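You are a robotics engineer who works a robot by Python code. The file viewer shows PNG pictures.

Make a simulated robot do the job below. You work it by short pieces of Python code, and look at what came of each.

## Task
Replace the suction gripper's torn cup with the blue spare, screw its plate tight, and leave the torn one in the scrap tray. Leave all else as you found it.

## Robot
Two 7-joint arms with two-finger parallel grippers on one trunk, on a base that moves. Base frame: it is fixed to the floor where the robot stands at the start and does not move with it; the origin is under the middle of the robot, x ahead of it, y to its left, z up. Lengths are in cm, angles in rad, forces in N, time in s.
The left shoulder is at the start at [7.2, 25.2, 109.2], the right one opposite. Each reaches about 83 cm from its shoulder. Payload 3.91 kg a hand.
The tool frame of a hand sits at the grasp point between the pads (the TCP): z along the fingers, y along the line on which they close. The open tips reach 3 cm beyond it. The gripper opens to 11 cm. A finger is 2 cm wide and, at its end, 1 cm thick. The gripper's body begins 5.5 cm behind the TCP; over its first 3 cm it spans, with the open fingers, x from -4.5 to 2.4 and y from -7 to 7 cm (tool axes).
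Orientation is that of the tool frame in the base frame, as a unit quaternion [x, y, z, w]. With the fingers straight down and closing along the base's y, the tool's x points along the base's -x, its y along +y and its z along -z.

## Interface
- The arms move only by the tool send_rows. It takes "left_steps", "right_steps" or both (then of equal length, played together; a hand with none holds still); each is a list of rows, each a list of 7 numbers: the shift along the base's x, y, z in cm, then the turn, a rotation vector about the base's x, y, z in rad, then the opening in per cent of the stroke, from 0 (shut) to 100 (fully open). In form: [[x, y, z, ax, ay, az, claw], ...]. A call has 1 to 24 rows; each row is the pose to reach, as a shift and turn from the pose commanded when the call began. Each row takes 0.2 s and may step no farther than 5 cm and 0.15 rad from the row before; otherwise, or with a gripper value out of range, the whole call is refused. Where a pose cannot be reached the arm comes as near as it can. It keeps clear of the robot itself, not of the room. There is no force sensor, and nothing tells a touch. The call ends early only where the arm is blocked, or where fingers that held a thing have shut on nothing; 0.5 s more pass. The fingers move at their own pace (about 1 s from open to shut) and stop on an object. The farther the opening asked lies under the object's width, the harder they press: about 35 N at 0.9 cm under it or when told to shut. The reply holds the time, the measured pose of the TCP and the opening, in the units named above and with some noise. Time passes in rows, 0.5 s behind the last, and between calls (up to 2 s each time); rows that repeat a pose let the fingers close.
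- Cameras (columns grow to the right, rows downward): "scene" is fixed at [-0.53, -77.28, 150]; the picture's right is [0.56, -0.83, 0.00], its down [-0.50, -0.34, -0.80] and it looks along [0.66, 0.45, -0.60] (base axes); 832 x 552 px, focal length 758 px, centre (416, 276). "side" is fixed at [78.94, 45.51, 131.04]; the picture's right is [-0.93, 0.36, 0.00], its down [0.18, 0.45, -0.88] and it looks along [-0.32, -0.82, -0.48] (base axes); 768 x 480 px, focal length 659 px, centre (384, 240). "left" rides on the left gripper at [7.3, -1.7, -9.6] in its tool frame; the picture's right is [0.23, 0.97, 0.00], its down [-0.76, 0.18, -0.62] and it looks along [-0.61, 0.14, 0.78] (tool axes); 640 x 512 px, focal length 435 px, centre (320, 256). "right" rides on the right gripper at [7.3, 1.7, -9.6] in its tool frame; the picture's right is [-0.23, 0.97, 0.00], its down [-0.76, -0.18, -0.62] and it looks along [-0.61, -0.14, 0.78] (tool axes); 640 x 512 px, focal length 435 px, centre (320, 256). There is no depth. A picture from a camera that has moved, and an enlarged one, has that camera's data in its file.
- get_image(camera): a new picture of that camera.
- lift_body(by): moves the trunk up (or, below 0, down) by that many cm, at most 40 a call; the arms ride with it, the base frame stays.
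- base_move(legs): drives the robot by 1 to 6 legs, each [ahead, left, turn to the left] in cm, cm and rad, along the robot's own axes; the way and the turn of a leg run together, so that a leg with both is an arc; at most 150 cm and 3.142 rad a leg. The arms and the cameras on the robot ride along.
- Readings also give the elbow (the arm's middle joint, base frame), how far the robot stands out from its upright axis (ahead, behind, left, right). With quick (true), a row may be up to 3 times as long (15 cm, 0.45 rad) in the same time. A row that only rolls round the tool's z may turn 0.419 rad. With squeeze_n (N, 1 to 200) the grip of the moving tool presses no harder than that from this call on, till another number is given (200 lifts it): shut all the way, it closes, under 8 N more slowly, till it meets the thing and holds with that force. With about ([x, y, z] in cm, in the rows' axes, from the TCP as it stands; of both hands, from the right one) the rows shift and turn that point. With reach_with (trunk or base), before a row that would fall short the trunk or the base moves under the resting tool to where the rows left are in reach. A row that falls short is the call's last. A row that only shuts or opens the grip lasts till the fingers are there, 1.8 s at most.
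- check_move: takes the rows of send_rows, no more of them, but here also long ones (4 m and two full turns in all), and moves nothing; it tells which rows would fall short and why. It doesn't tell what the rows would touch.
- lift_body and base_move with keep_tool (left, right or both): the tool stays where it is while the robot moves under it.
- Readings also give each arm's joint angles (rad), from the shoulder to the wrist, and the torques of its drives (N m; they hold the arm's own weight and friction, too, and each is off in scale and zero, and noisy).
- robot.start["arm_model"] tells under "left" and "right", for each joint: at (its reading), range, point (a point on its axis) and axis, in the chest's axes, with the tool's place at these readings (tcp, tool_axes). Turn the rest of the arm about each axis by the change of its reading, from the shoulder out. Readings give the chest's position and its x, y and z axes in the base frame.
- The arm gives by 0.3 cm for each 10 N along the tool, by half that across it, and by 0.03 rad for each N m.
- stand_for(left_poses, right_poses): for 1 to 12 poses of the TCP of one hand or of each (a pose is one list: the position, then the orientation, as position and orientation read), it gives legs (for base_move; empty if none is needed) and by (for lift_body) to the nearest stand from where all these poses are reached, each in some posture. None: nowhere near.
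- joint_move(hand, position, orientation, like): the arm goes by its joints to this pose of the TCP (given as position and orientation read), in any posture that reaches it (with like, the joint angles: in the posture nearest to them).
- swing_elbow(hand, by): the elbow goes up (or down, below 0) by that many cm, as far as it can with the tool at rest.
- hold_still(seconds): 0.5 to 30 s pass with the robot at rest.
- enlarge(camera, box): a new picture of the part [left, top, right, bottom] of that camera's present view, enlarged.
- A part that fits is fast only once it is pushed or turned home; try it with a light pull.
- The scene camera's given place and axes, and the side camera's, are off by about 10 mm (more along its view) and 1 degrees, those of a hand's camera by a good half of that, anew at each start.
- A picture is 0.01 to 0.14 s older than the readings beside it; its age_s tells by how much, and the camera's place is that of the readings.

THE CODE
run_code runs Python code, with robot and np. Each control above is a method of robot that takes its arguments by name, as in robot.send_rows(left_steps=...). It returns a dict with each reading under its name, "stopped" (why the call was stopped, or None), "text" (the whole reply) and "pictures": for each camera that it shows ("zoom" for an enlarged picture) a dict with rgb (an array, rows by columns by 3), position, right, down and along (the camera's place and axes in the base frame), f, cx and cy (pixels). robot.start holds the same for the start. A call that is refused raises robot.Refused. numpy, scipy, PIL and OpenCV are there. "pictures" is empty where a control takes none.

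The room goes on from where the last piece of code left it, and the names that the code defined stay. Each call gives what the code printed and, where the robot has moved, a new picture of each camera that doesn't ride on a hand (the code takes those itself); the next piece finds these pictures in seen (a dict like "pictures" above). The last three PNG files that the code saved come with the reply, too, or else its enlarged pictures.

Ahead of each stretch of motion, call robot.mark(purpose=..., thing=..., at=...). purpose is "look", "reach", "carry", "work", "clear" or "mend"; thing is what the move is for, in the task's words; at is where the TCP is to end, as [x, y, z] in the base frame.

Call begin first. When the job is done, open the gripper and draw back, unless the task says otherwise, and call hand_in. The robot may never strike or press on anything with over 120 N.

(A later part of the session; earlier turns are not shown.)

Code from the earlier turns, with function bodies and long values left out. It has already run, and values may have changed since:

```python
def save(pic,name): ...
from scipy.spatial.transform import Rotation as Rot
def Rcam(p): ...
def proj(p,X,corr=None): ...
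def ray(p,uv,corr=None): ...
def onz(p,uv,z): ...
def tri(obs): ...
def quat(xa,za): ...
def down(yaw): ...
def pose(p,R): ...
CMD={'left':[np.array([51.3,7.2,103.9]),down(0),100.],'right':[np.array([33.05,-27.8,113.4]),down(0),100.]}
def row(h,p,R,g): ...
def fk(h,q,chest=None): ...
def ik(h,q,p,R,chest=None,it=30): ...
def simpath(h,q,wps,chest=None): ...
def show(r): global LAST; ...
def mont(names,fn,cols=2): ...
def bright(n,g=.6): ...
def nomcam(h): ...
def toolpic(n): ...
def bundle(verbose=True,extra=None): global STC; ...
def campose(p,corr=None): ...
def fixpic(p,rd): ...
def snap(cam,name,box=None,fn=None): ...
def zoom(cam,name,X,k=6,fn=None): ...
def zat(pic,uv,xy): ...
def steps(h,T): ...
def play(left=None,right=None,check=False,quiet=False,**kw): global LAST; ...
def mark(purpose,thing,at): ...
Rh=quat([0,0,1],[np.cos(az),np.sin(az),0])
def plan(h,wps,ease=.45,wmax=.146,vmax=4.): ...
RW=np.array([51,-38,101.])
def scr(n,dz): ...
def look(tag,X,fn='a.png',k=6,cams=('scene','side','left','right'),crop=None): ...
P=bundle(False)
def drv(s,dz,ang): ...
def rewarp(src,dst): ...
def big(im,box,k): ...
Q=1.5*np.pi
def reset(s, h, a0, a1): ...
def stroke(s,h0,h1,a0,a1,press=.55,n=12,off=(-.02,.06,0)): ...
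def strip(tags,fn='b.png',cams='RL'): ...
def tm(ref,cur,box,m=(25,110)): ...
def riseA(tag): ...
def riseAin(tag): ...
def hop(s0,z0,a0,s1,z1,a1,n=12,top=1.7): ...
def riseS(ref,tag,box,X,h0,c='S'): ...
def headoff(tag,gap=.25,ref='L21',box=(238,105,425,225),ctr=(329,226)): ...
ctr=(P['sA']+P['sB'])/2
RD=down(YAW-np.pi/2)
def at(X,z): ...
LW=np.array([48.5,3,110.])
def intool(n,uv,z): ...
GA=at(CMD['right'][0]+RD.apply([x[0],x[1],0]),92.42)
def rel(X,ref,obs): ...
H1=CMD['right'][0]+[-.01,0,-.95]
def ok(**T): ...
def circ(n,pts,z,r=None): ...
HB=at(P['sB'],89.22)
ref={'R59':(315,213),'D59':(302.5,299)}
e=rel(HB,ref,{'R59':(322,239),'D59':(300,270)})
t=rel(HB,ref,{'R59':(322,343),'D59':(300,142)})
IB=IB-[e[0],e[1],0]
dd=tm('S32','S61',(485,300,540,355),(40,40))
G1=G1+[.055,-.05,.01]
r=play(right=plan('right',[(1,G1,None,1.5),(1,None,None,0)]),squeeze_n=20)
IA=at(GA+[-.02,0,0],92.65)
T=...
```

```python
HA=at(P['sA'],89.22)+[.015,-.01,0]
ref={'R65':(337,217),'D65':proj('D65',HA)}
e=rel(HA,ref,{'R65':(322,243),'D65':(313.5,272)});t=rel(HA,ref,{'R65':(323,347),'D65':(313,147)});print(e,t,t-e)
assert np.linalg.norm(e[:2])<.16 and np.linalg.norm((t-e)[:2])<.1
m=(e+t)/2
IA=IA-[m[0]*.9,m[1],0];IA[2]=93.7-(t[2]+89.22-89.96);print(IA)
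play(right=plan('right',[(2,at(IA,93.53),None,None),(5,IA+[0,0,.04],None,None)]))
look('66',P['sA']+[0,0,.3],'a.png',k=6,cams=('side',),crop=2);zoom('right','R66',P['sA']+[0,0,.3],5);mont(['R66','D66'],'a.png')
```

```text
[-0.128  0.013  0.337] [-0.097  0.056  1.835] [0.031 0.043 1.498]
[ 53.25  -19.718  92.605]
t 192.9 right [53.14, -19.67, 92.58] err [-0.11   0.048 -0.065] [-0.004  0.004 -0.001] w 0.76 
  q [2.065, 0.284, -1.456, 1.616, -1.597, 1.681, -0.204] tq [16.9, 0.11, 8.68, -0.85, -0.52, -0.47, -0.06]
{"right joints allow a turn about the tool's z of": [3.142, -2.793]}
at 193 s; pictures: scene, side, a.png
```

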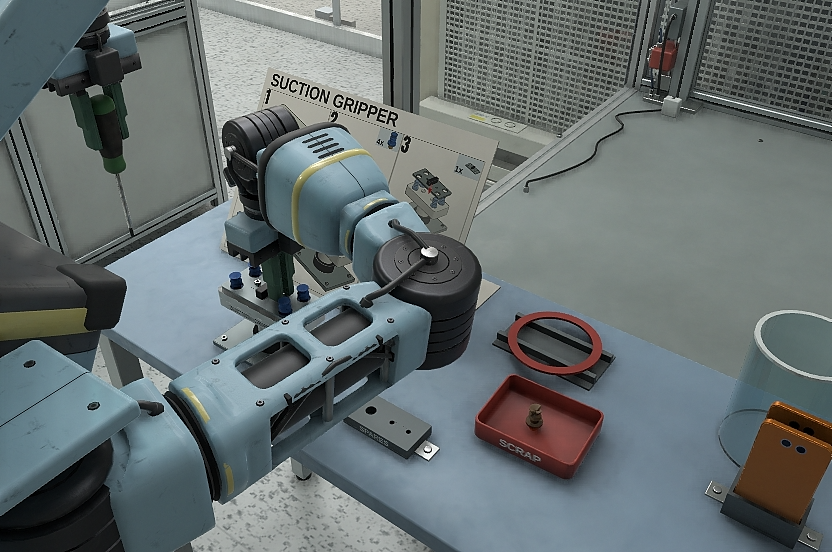

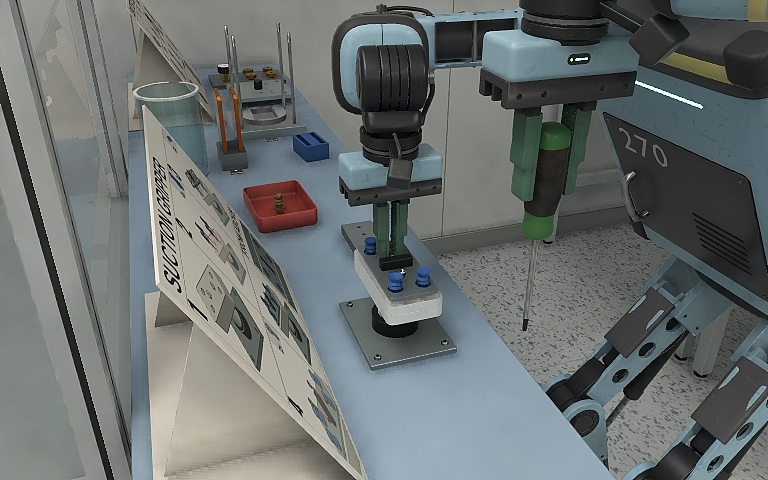

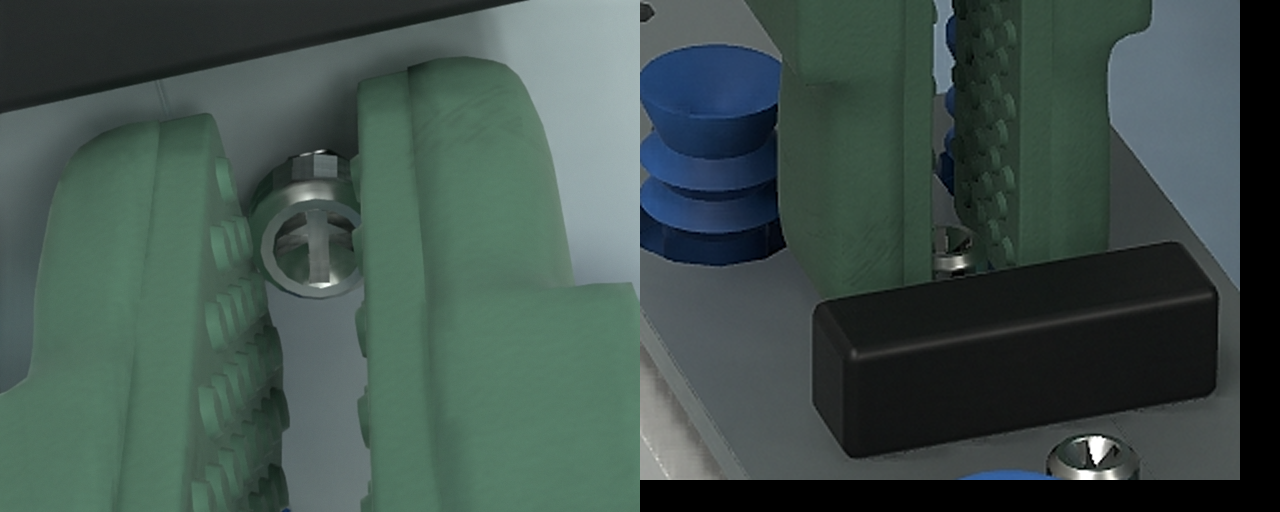

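```python
mark('clear','first screw',RW)
play(right=plan('right',[(1,None,None,1.8)]))
zoom('right','R67',P['sA']+[0,0,.3],5)
Tr=plan('right',[(3,at(IA,95.4),None,None),(4,[52.5,-26,98.5],Rot.from_rotvec((RD*Rh.inv()).as_rotvec()*.72)*Rh,3.2),(9,RW,Rh,6)])
n=len(Tr)
Tl=plan('left',[(7,LW+[1,-3,0],None,None),(n-7,drv('B',2.5,Q)[0],None,None),(4,drv('B',.6,Q)[0],None,None)])
ok(left=Tl,right=Tr);print(len(Tl))
mark('carry','screwdriver to the second screw',drv('B',.6,Q)[0])
play(left=Tl,right=Tr)
look('68',P['sB']+[0,0,.3],'a.png',crop=2);look('68A',P['sA']+[0,0,.3],'b.png',crop=2)
```

```text
t 193.4 right [53.37, -19.78, 92.62] err [ 0.12  -0.062 -0.025] [-0.    -0.003  0.002] w 1.75 
  q [2.065, 0.29, -1.456, 1.621, -1.602, 1.676, -0.204] tq [17.24, 0.32, 8.88, 0.08, 0.01, -0.07, -0.02]
{"right joints allow a turn about the tool's z of": [3.142, -2.793]}
21
t 197.9 left [53.38, -15.18, 107.55] err [-0.048  0.117 -0.019] [-0.003 -0.003 -0.003] w 2.87 
  q [2.646, 0.201, -1.806, 1.442, -1.028, 1.538, 2.697] tq [17.83, 4.93, 8.71, -2.32, 0.07, -0.09, -0.05]
t 197.9 right [51.03, -38.02, 100.93] err [ 0.03 -0.02 -0.07] [ 0.     0.002 -0.003] w 5.98 
  q [1.161, 1.061, -0.611, 1.847, -0.492, 0.998, -1.347] tq [11.72, 7.52, 8.31, 2.37, 0.86, -0.19, -0.03]
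{"left joints allow a turn about the tool's z of": [5.76, -0.524], "right joints allow a turn about the tool's z of": [4.887, -2.094]}
at 198 s; pictures: scene, side, a.png, b.png
```

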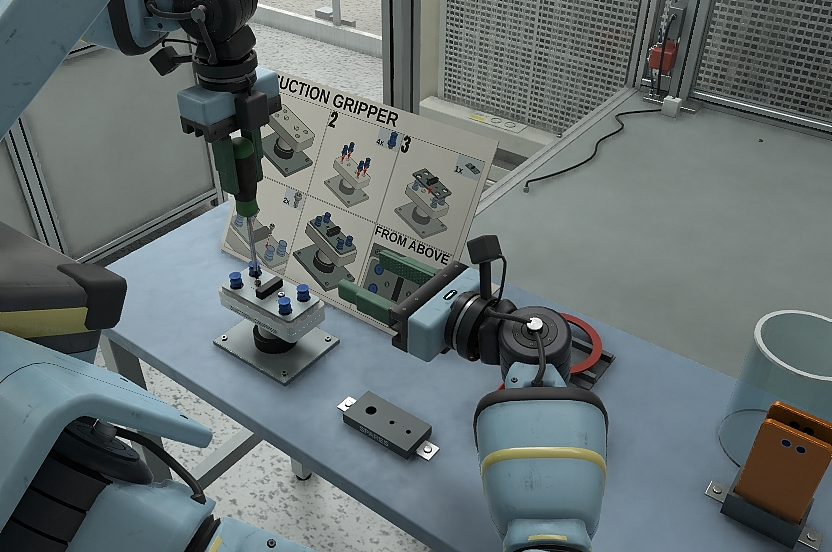

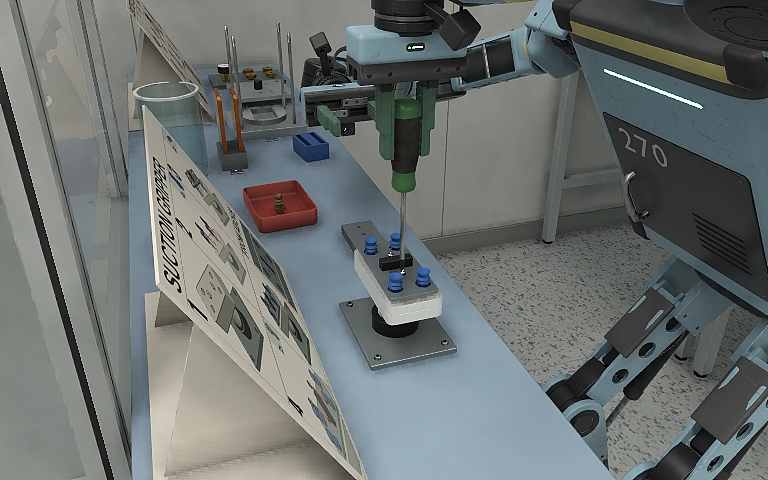

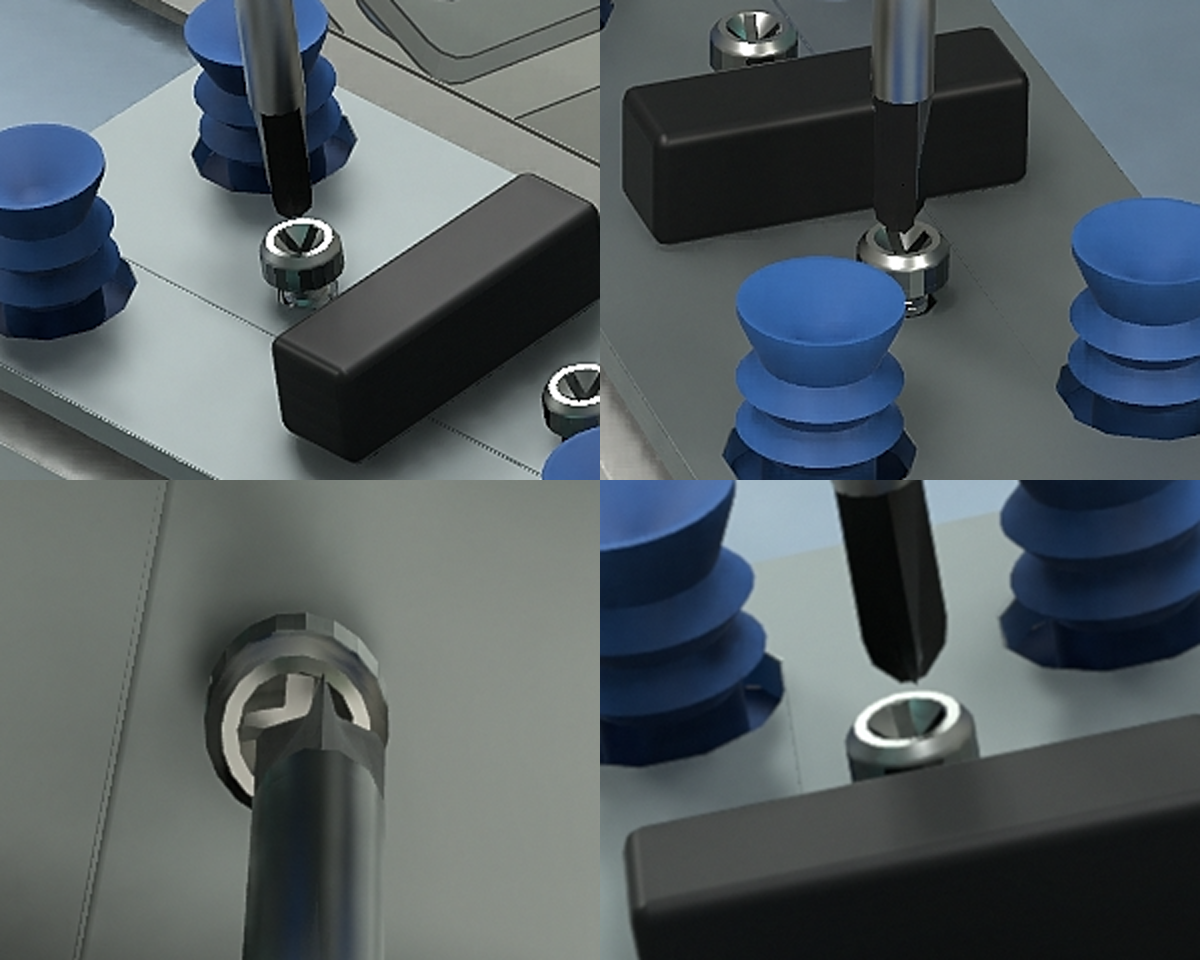

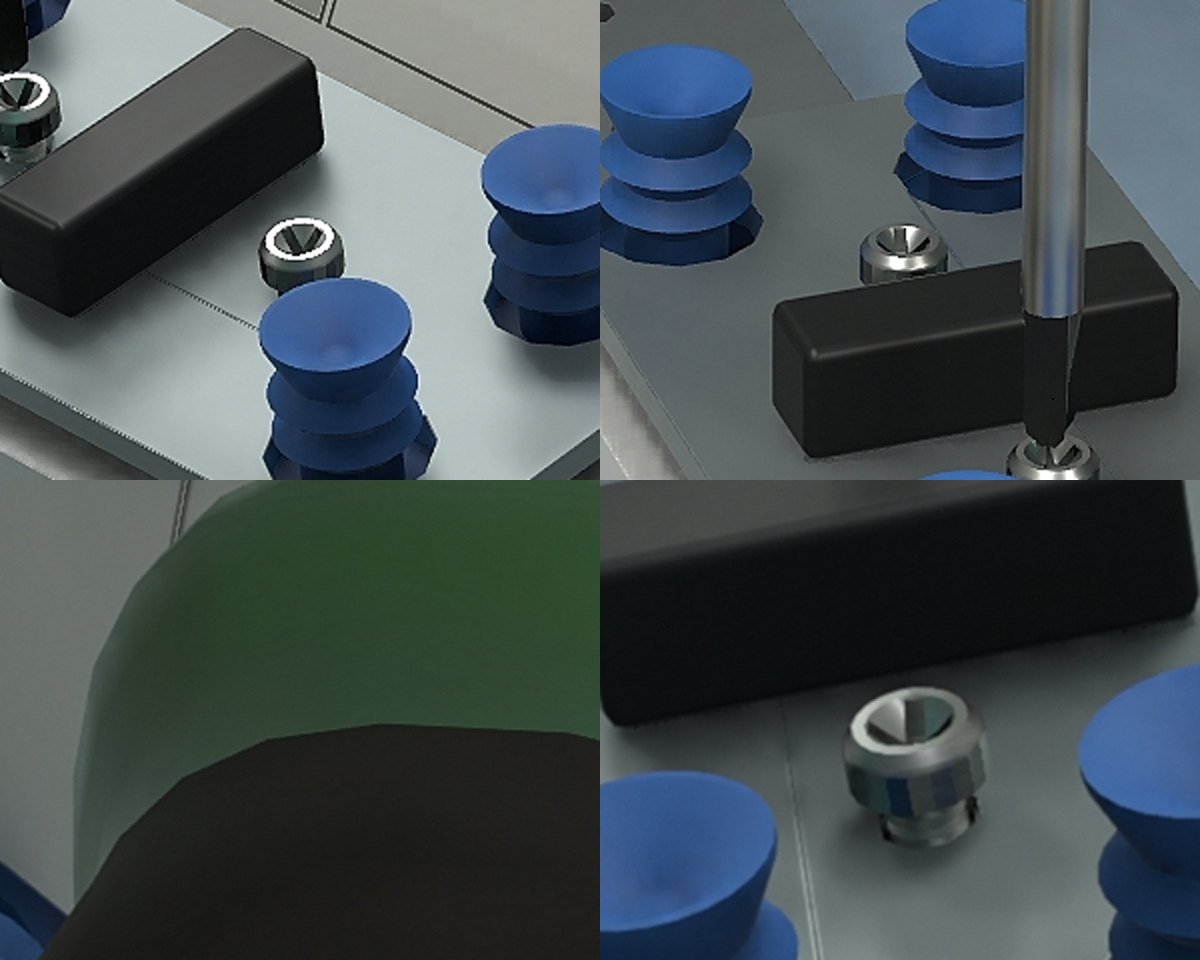

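```python
HQ=dict(ref='L68',box=(203,128,390,196),ctr=(296,245))
off,s=headoff('68',**HQ);print(off,headoff('20',gap=.45,**HQ))
mark('work','second screw',drv('B',-.25,Q)[0])
play(left=stroke('B',.32,.26,Q-.08,0,off=off*.8));look('t1i',P['sB']+[0,0,.3],'a.png',crop=2)
print(riseS('b1i','t1i',(262,262,332,300),P['sB'],.06))
```

```text
[-0.03  -0.074  0.   ] (array([-0.038, -0.018,  0.   ]), 0.85)
t 201.2 left [53.25, -15.19, 106.89] err [-0.027  0.077  0.211] [-0.008 -0.002  0.001] w 2.87 
  q [2.395, 0.223, -1.466, 1.457, -1.3, 1.759, -1.904] tq [15.22, 2.65, 7.56, -0.22, 0.14, -0.03, -0.12]
{"left joints allow a turn about the tool's z of": [1.047, -5.236]}
(0.255, array([ -2, -14]), 0.96)
at 201 s; pictures: scene, side, a.png
```

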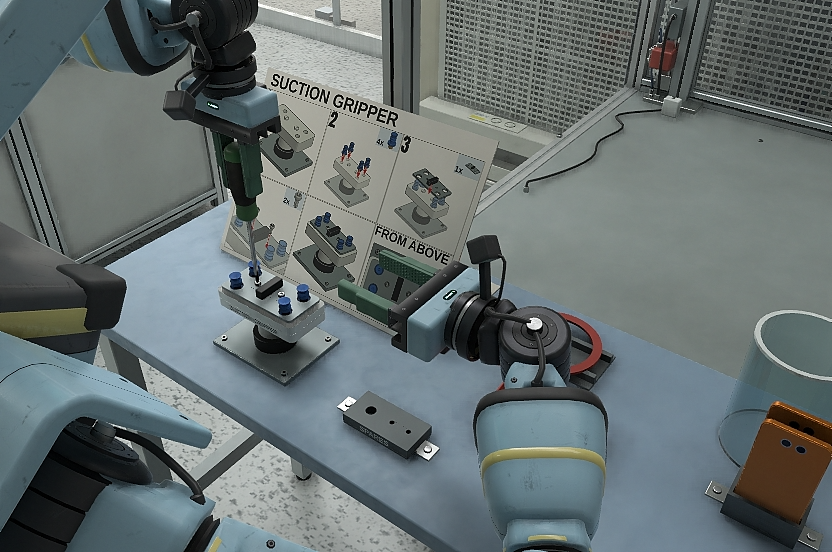

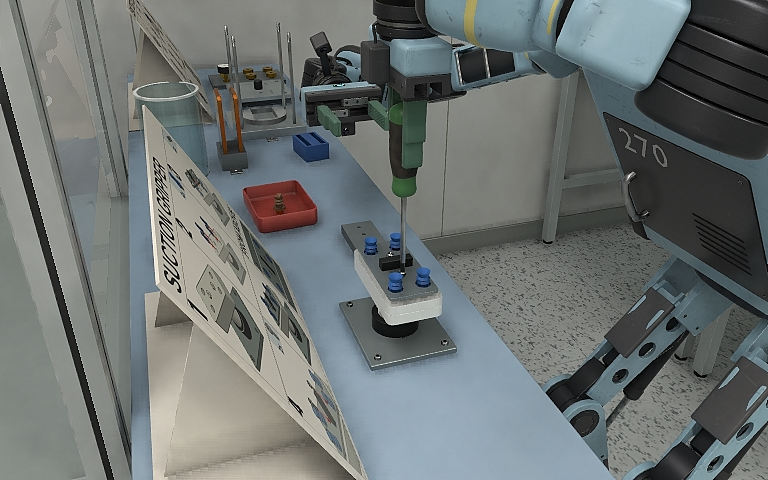

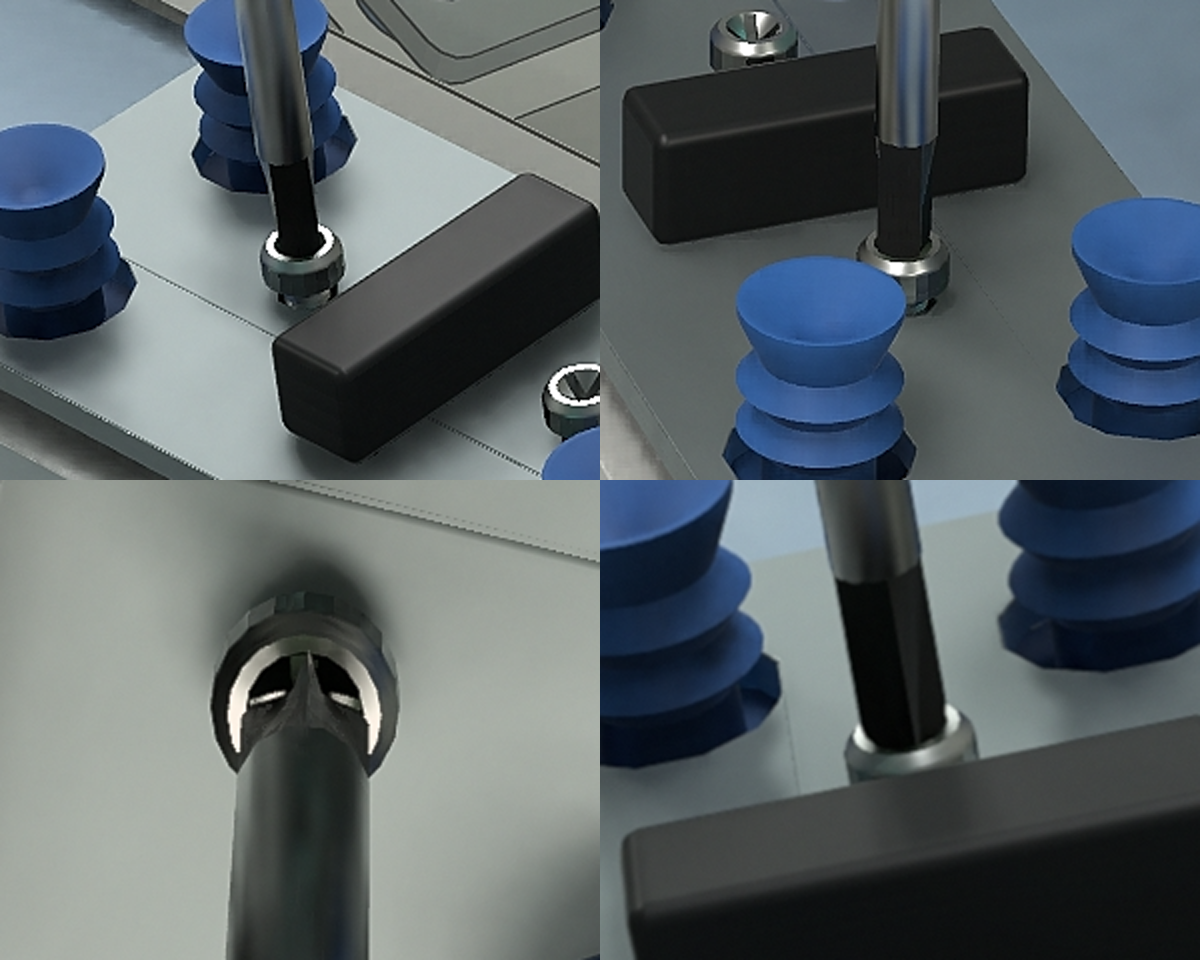

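```python
h=.26
for i in range(2,6):
    tag='t%do'%i
    play(left=reset('B',h+.02,0,Q),quiet=True);look(tag,P['sB']+[0,0,.3],'b.png',crop=2)
    off,s=headoff(tag,**HQ);print('off',off,s)
    if s<.6 or np.linalg.norm(off)>.22: print('check');break
    play(left=stroke('B',h,h-.06,Q,0,off=off*.7,press=.55 if i<5 else .65));look('t%di'%i,P['sB']+[0,0,.3],'a.png',crop=2)
    m=riseS('b1i','t%di'%i,(262,262,332,300),P['sB'],.06);print(i,'in',m)
    if abs(m[0]-h+.06)>.025: break
    h-=.06
```

```text
{"left joints allow a turn about the tool's z of": [5.76, -0.524]}
off [-0.096  0.048  0.   ] 0.95
t 207.3 left [53.29, -15.32, 106.87] err [ 0.013 -0.053  0.251] [-0.002  0.     0.005] w 2.87 
  q [2.381, 0.218, -1.447, 1.454, -1.314, 1.777, -1.899] tq [16.4, 3.09, 7.78, -0.11, 0.1, 0.26, -0.14]
{"left joints allow a turn about the tool's z of": [1.047, -5.236]}
2 in (0.201, array([ -2, -10]), 0.94)
{"left joints allow a turn about the tool's z of": [5.76, -0.524]}
off [-0.079  0.005  0.   ] 0.95
t 213.5 left [53.24, -15.2, 106.87] err [-0.037  0.067  0.311] [-0.004  0.     0.005] w 2.87 
  q [2.379, 0.218, -1.447, 1.456, -1.316, 1.777, -1.895] tq [16.31, 4.11, 7.81, 0.04, -0.02, 0.1, -0.12]
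{"left joints allow a turn about the tool's z of": [1.047, -5.236]}
3 in (0.144, array([-1, -6]), 0.95)
{"left joints allow a turn about the tool's z of": [5.76, -0.524]}
off [-0.007 -0.009  0.   ] 0.93
t 220.0 left [53.35, -15.2, 107.09] err [0.073 0.067 0.591] [0.002 0.006 0.001] w 2.87 
  q [2.377, 0.213, -1.438, 1.442, -1.316, 1.794, -1.906] tq [13.74, 2.43, 6.22, 0.19, -0.11, -0.37, -0.11]
{"left joints allow a turn about the tool's z of": [1.047, -5.236]}
4 in (0.043, array([-12,   3]), 0.43)
at 220 s; pictures: scene, side, b.png, a.png
```

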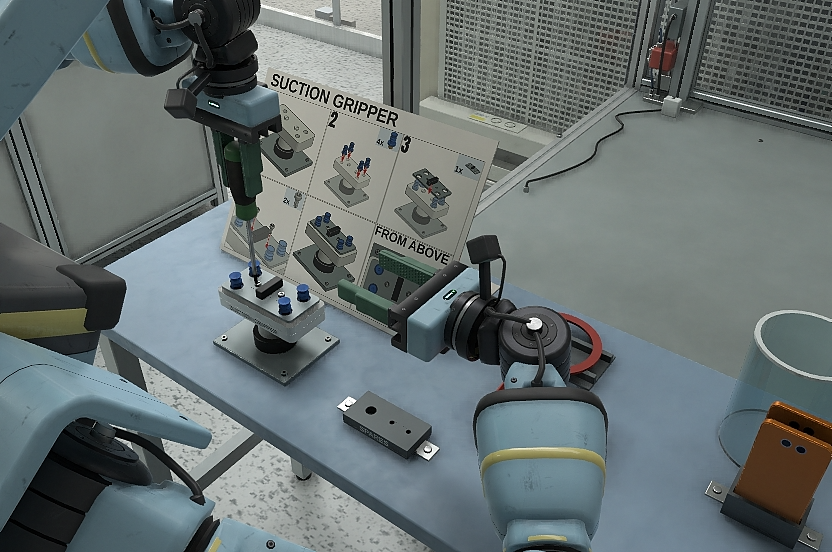

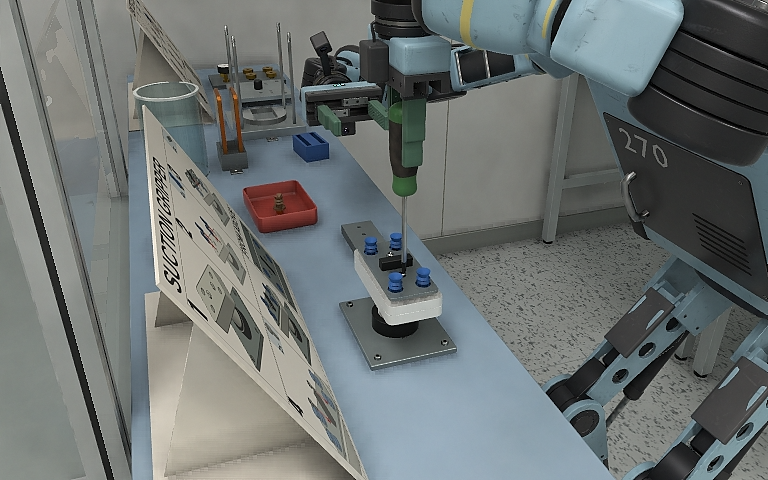

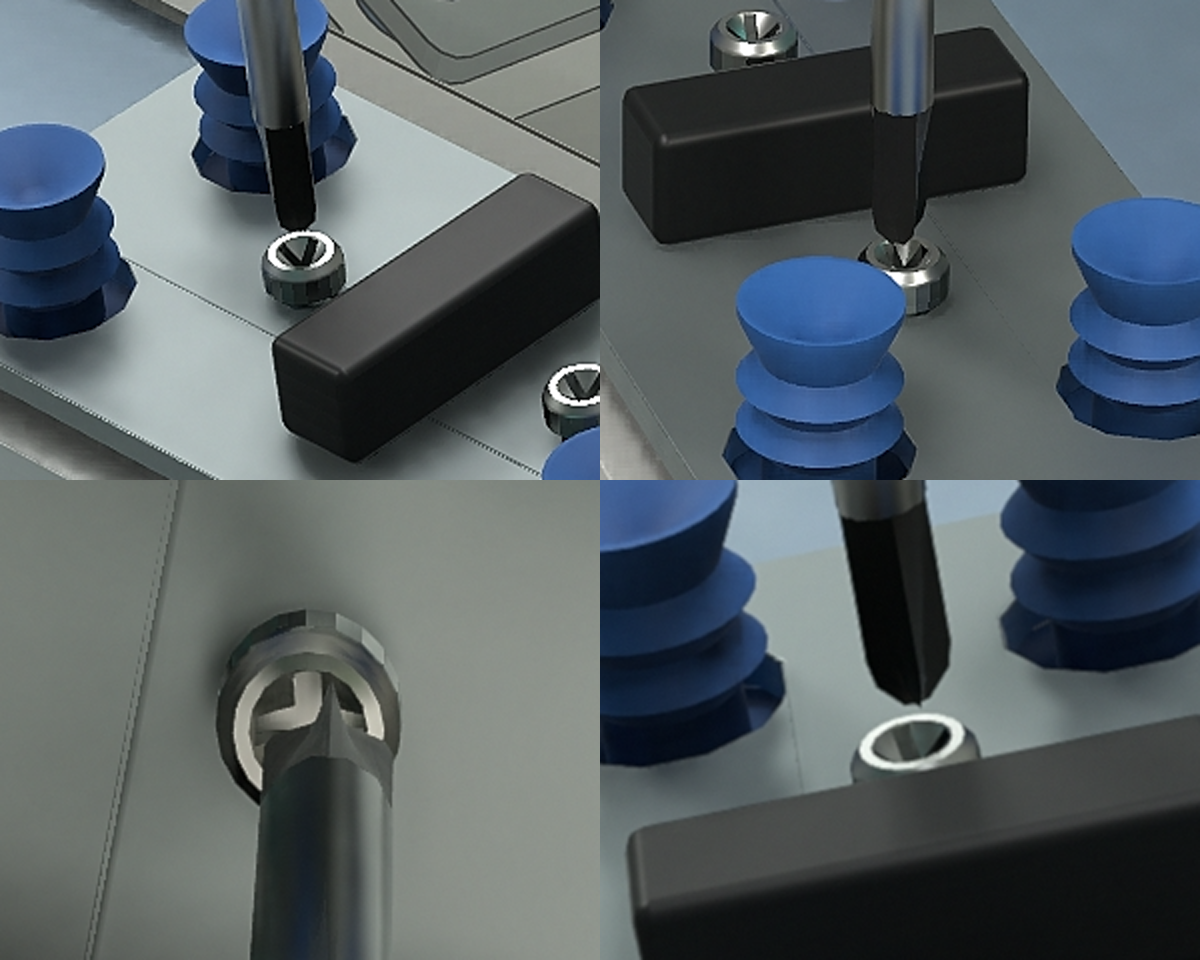

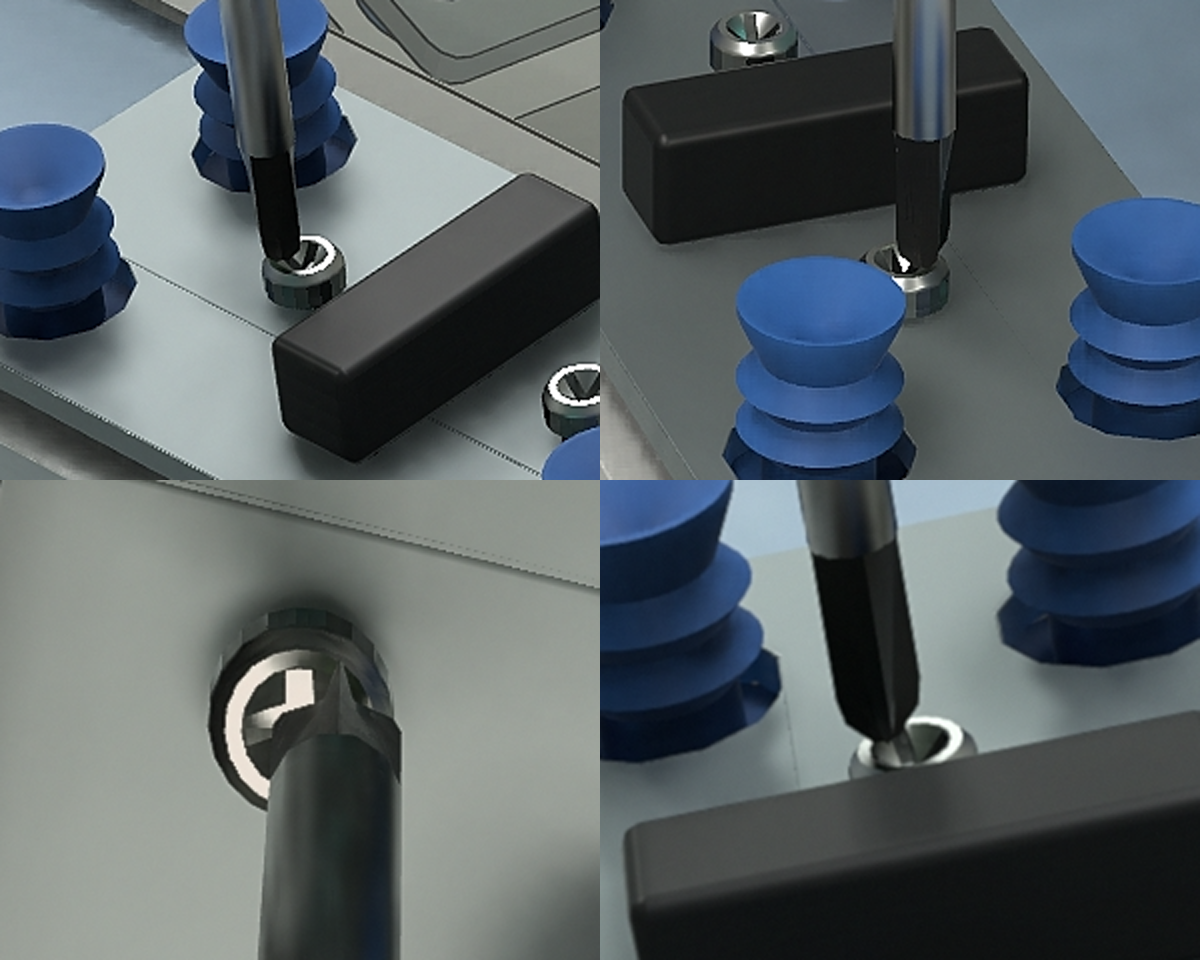

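```python
play(left=reset('B',.11,0,Q));look('t5o',P['sB']+[0,0,.3],'a.png',crop=2)
print(riseS('21','t5o',(258,262,332,296),P['sB'],0),riseS('21','t4o',(258,262,332,296),P['sB'],0),headoff('t5o',**HQ))
mont([rewarp(n,'L68')[120:480,170:450] for n in('L20','L68','Lt4o','Lt5o')],'b.png',4)
```

```text
t 223.1 left [53.52, -15.28, 107.34] err [0.092 0.017 0.011] [-0.001 -0.001 -0.004] w 2.87 
  q [2.775, 0.154, -1.997, 1.44, -0.86, 1.415, 2.609] tq [16.93, 5.44, 7.71, -3.26, 0.02, -0.11, -0.03]
{"left joints allow a turn about the tool's z of": [5.76, -0.524]}
(0.084, array([-1, -6]), 0.85) (0.141, array([ -2, -10]), 0.88) (array([-0.007,  0.069,  0.   ]), 0.91)
at 223 s; pictures: scene, side, a.png, b.png
```

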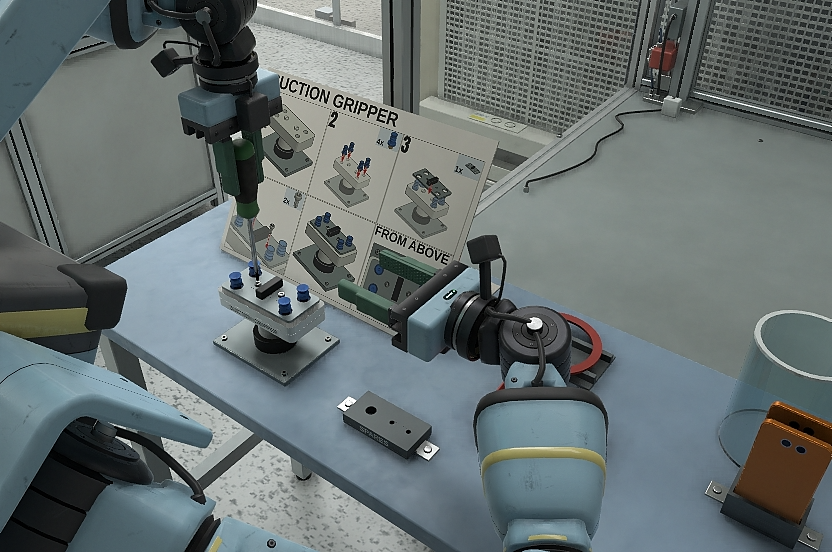

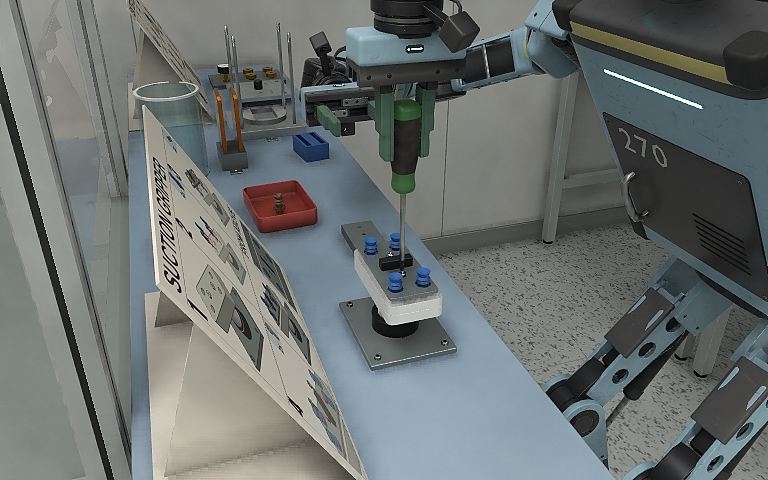

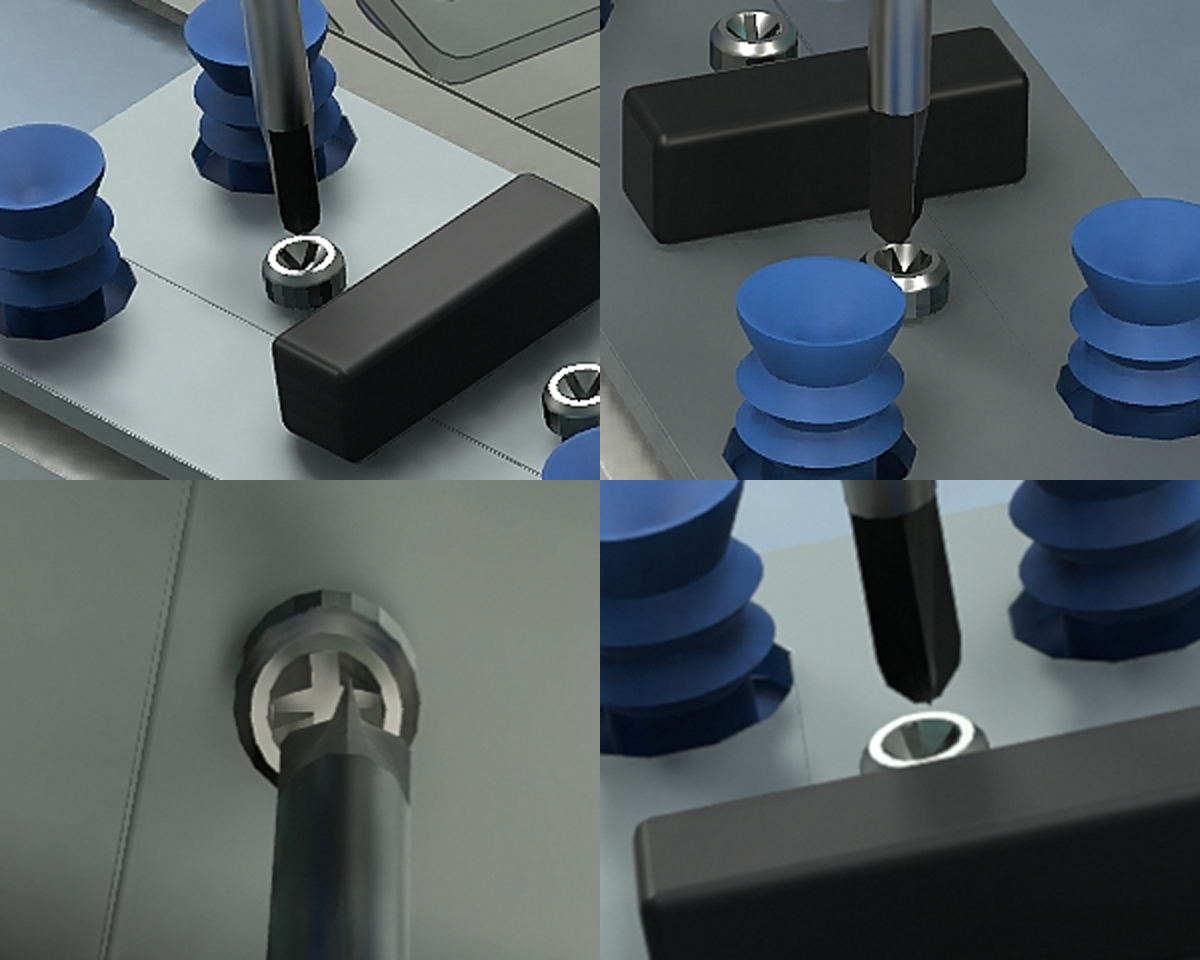

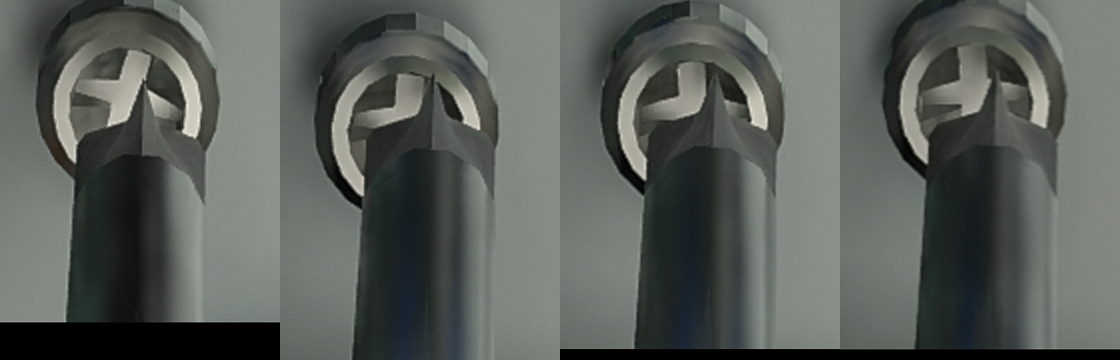

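```python
TIP0=np.array([-.064,-.088,17.35])
d=intool('Lt5o',(342,277),16)-intool('L6',(304,288),16);print(d)
TIP=TIP0+d*1.08;print(TIP)
off,s=headoff('t5o',**HQ);print(off)
cur=CMD['left'][0];nom=drv('B',.36,Q)[0];o=cur+off*.9-nom;o[2]=0;print('entry offset from nominal',o)
def sh(T,o): return [(p+o,R,g) for p,R,g in T]
mark('work','second screw',drv('B',-.55,Q)[0])
play(left=sh([drv('B',z,Q-.05) for z in(.2,-.12,-.55)],o));look('t5s',P['sB']+[0,0,.3],'a.png',crop=2)
```

```text
[0.068 0.078 0.   ]
[ 0.01  -0.004 17.35 ]
[-0.094 -0.001  0.   ]
entry offset from nominal [0.002 0.069 0.   ]
t 224.1 left [53.5, -15.3, 106.71] err [ 0.157 -0.002  0.291] [-0.003  0.    -0.003] w 2.87 
  q [2.761, 0.161, -1.99, 1.452, -0.876, 1.408, 2.571] tq [13.9, 4.86, 5.71, -2.36, -0.18, -0.04, -0.12]
{"left joints allow a turn about the tool's z of": [5.76, -0.524]}
at 224 s; pictures: scene, side, a.png
```

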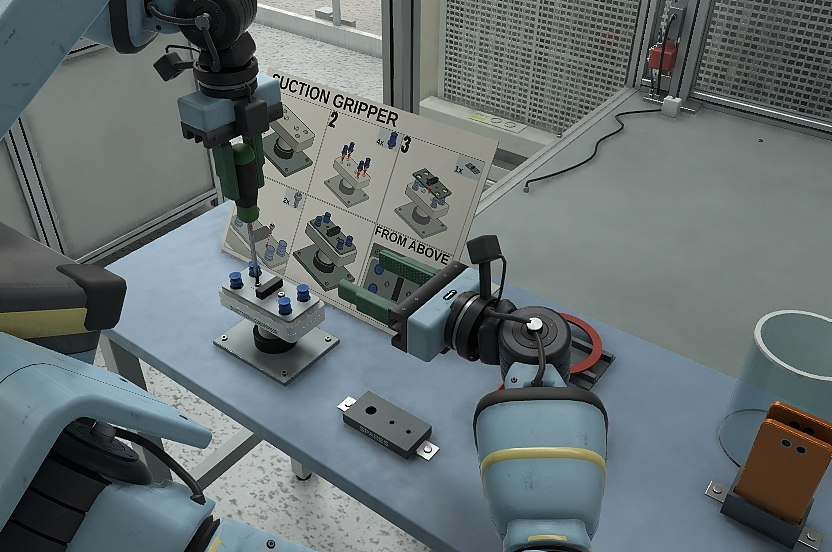

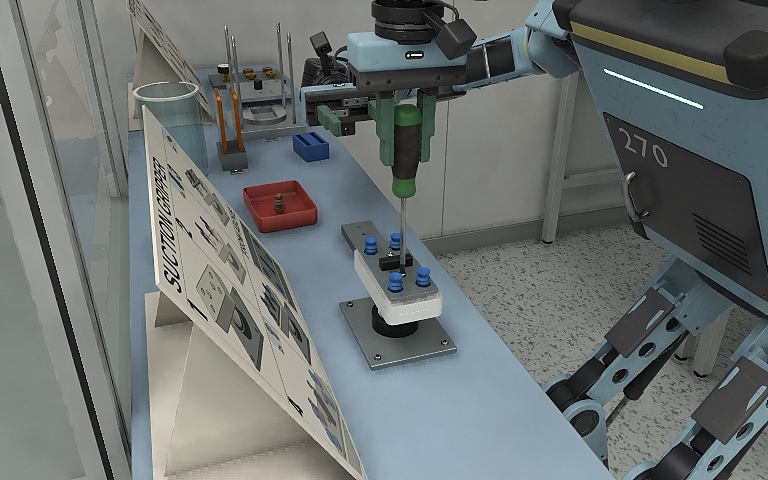

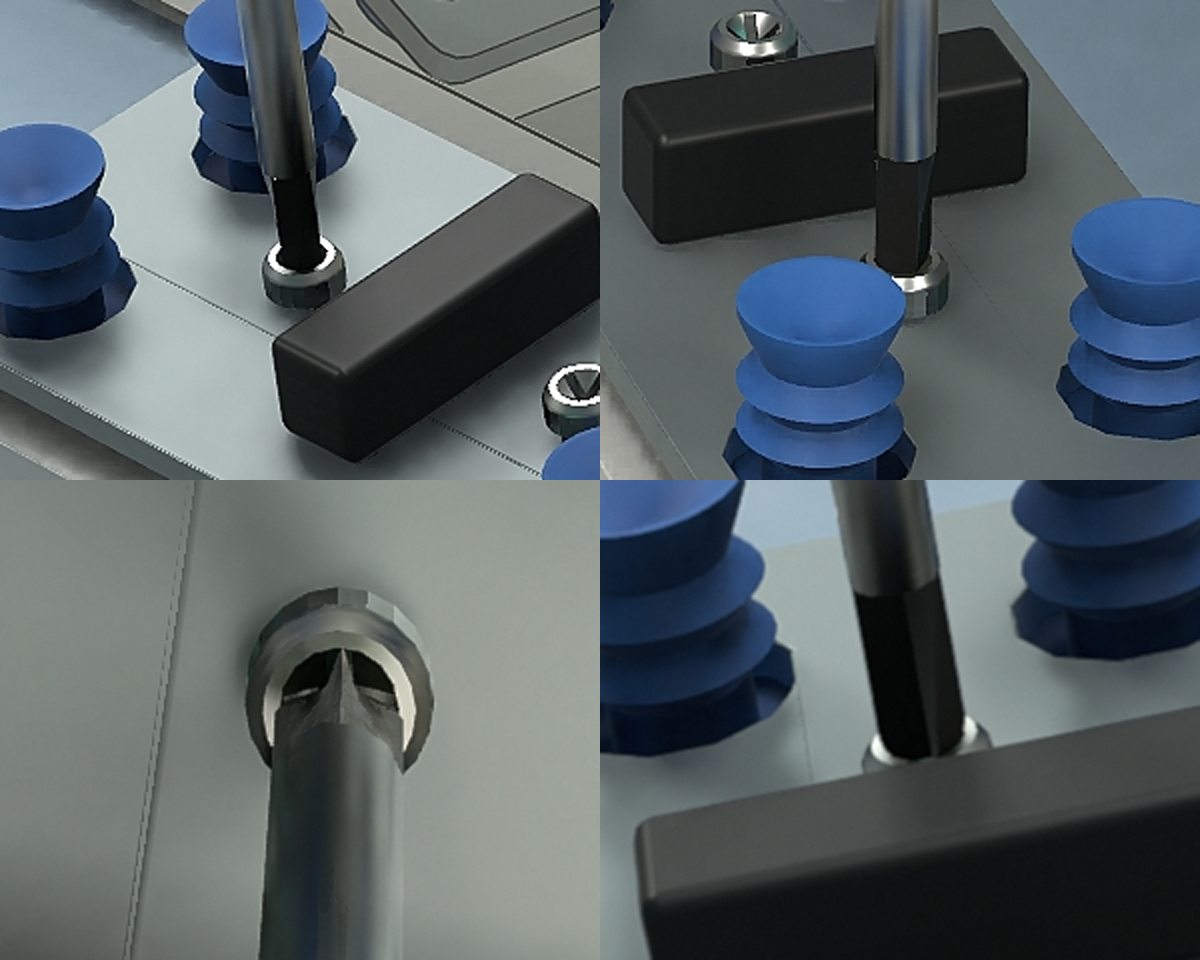

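```python
play(left=[drv('B',z,a) for z,a in zip(np.linspace(-.55,-.62,13)[1:],np.linspace(Q-.05,0,13)[1:])]);look('t5i',P['sB']+[0,0,.3],'b.png',crop=2)
print(riseS('b1i','t5i',(262,262,332,300),P['sB'],.06))
mark('carry','screwdriver to the first screw',drv('A',.6,Q)[0])
play(left=[drv('B',z,0) for z in(-.05,.6)]+hop('B',.6,0,'A',.62,Q,n=13,top=1.9),quick=True);look('u1o',P['sA']+[0,0,.3],'a.png',crop=2)
print(headoff('u1o',**HQ))
```

```text
t 227.0 left [53.36, -15.28, 106.66] err [0.012 0.074 0.311] [-0.002 -0.002  0.001] w 2.87 
  q [2.377, 0.22, -1.45, 1.461, -1.319, 1.772, -1.899] tq [14.45, 2.7, 6.78, 0.46, 0.17, -0.24, -0.13]
{"left joints allow a turn about the tool's z of": [1.047, -5.236]}
(0.019, array([0, 3]), 0.94)
t 230.4 left [53.2, -19.78, 107.57] err [ 0.03  -0.017 -0.033] [-0.001 -0.001 -0.001] w 2.87 
  q [2.749, 0.038, -1.96, 1.325, -0.85, 1.445, 2.639] tq [17.63, 6.29, 7.27, -3.03, 0.11, -0.15, -0.04]
{"left joints allow a turn about the tool's z of": [5.76, -0.524]}
(array([-0.07 ,  0.004,  0.   ]), 0.87)
at 230 s; pictures: scene, side, b.png, a.png
```

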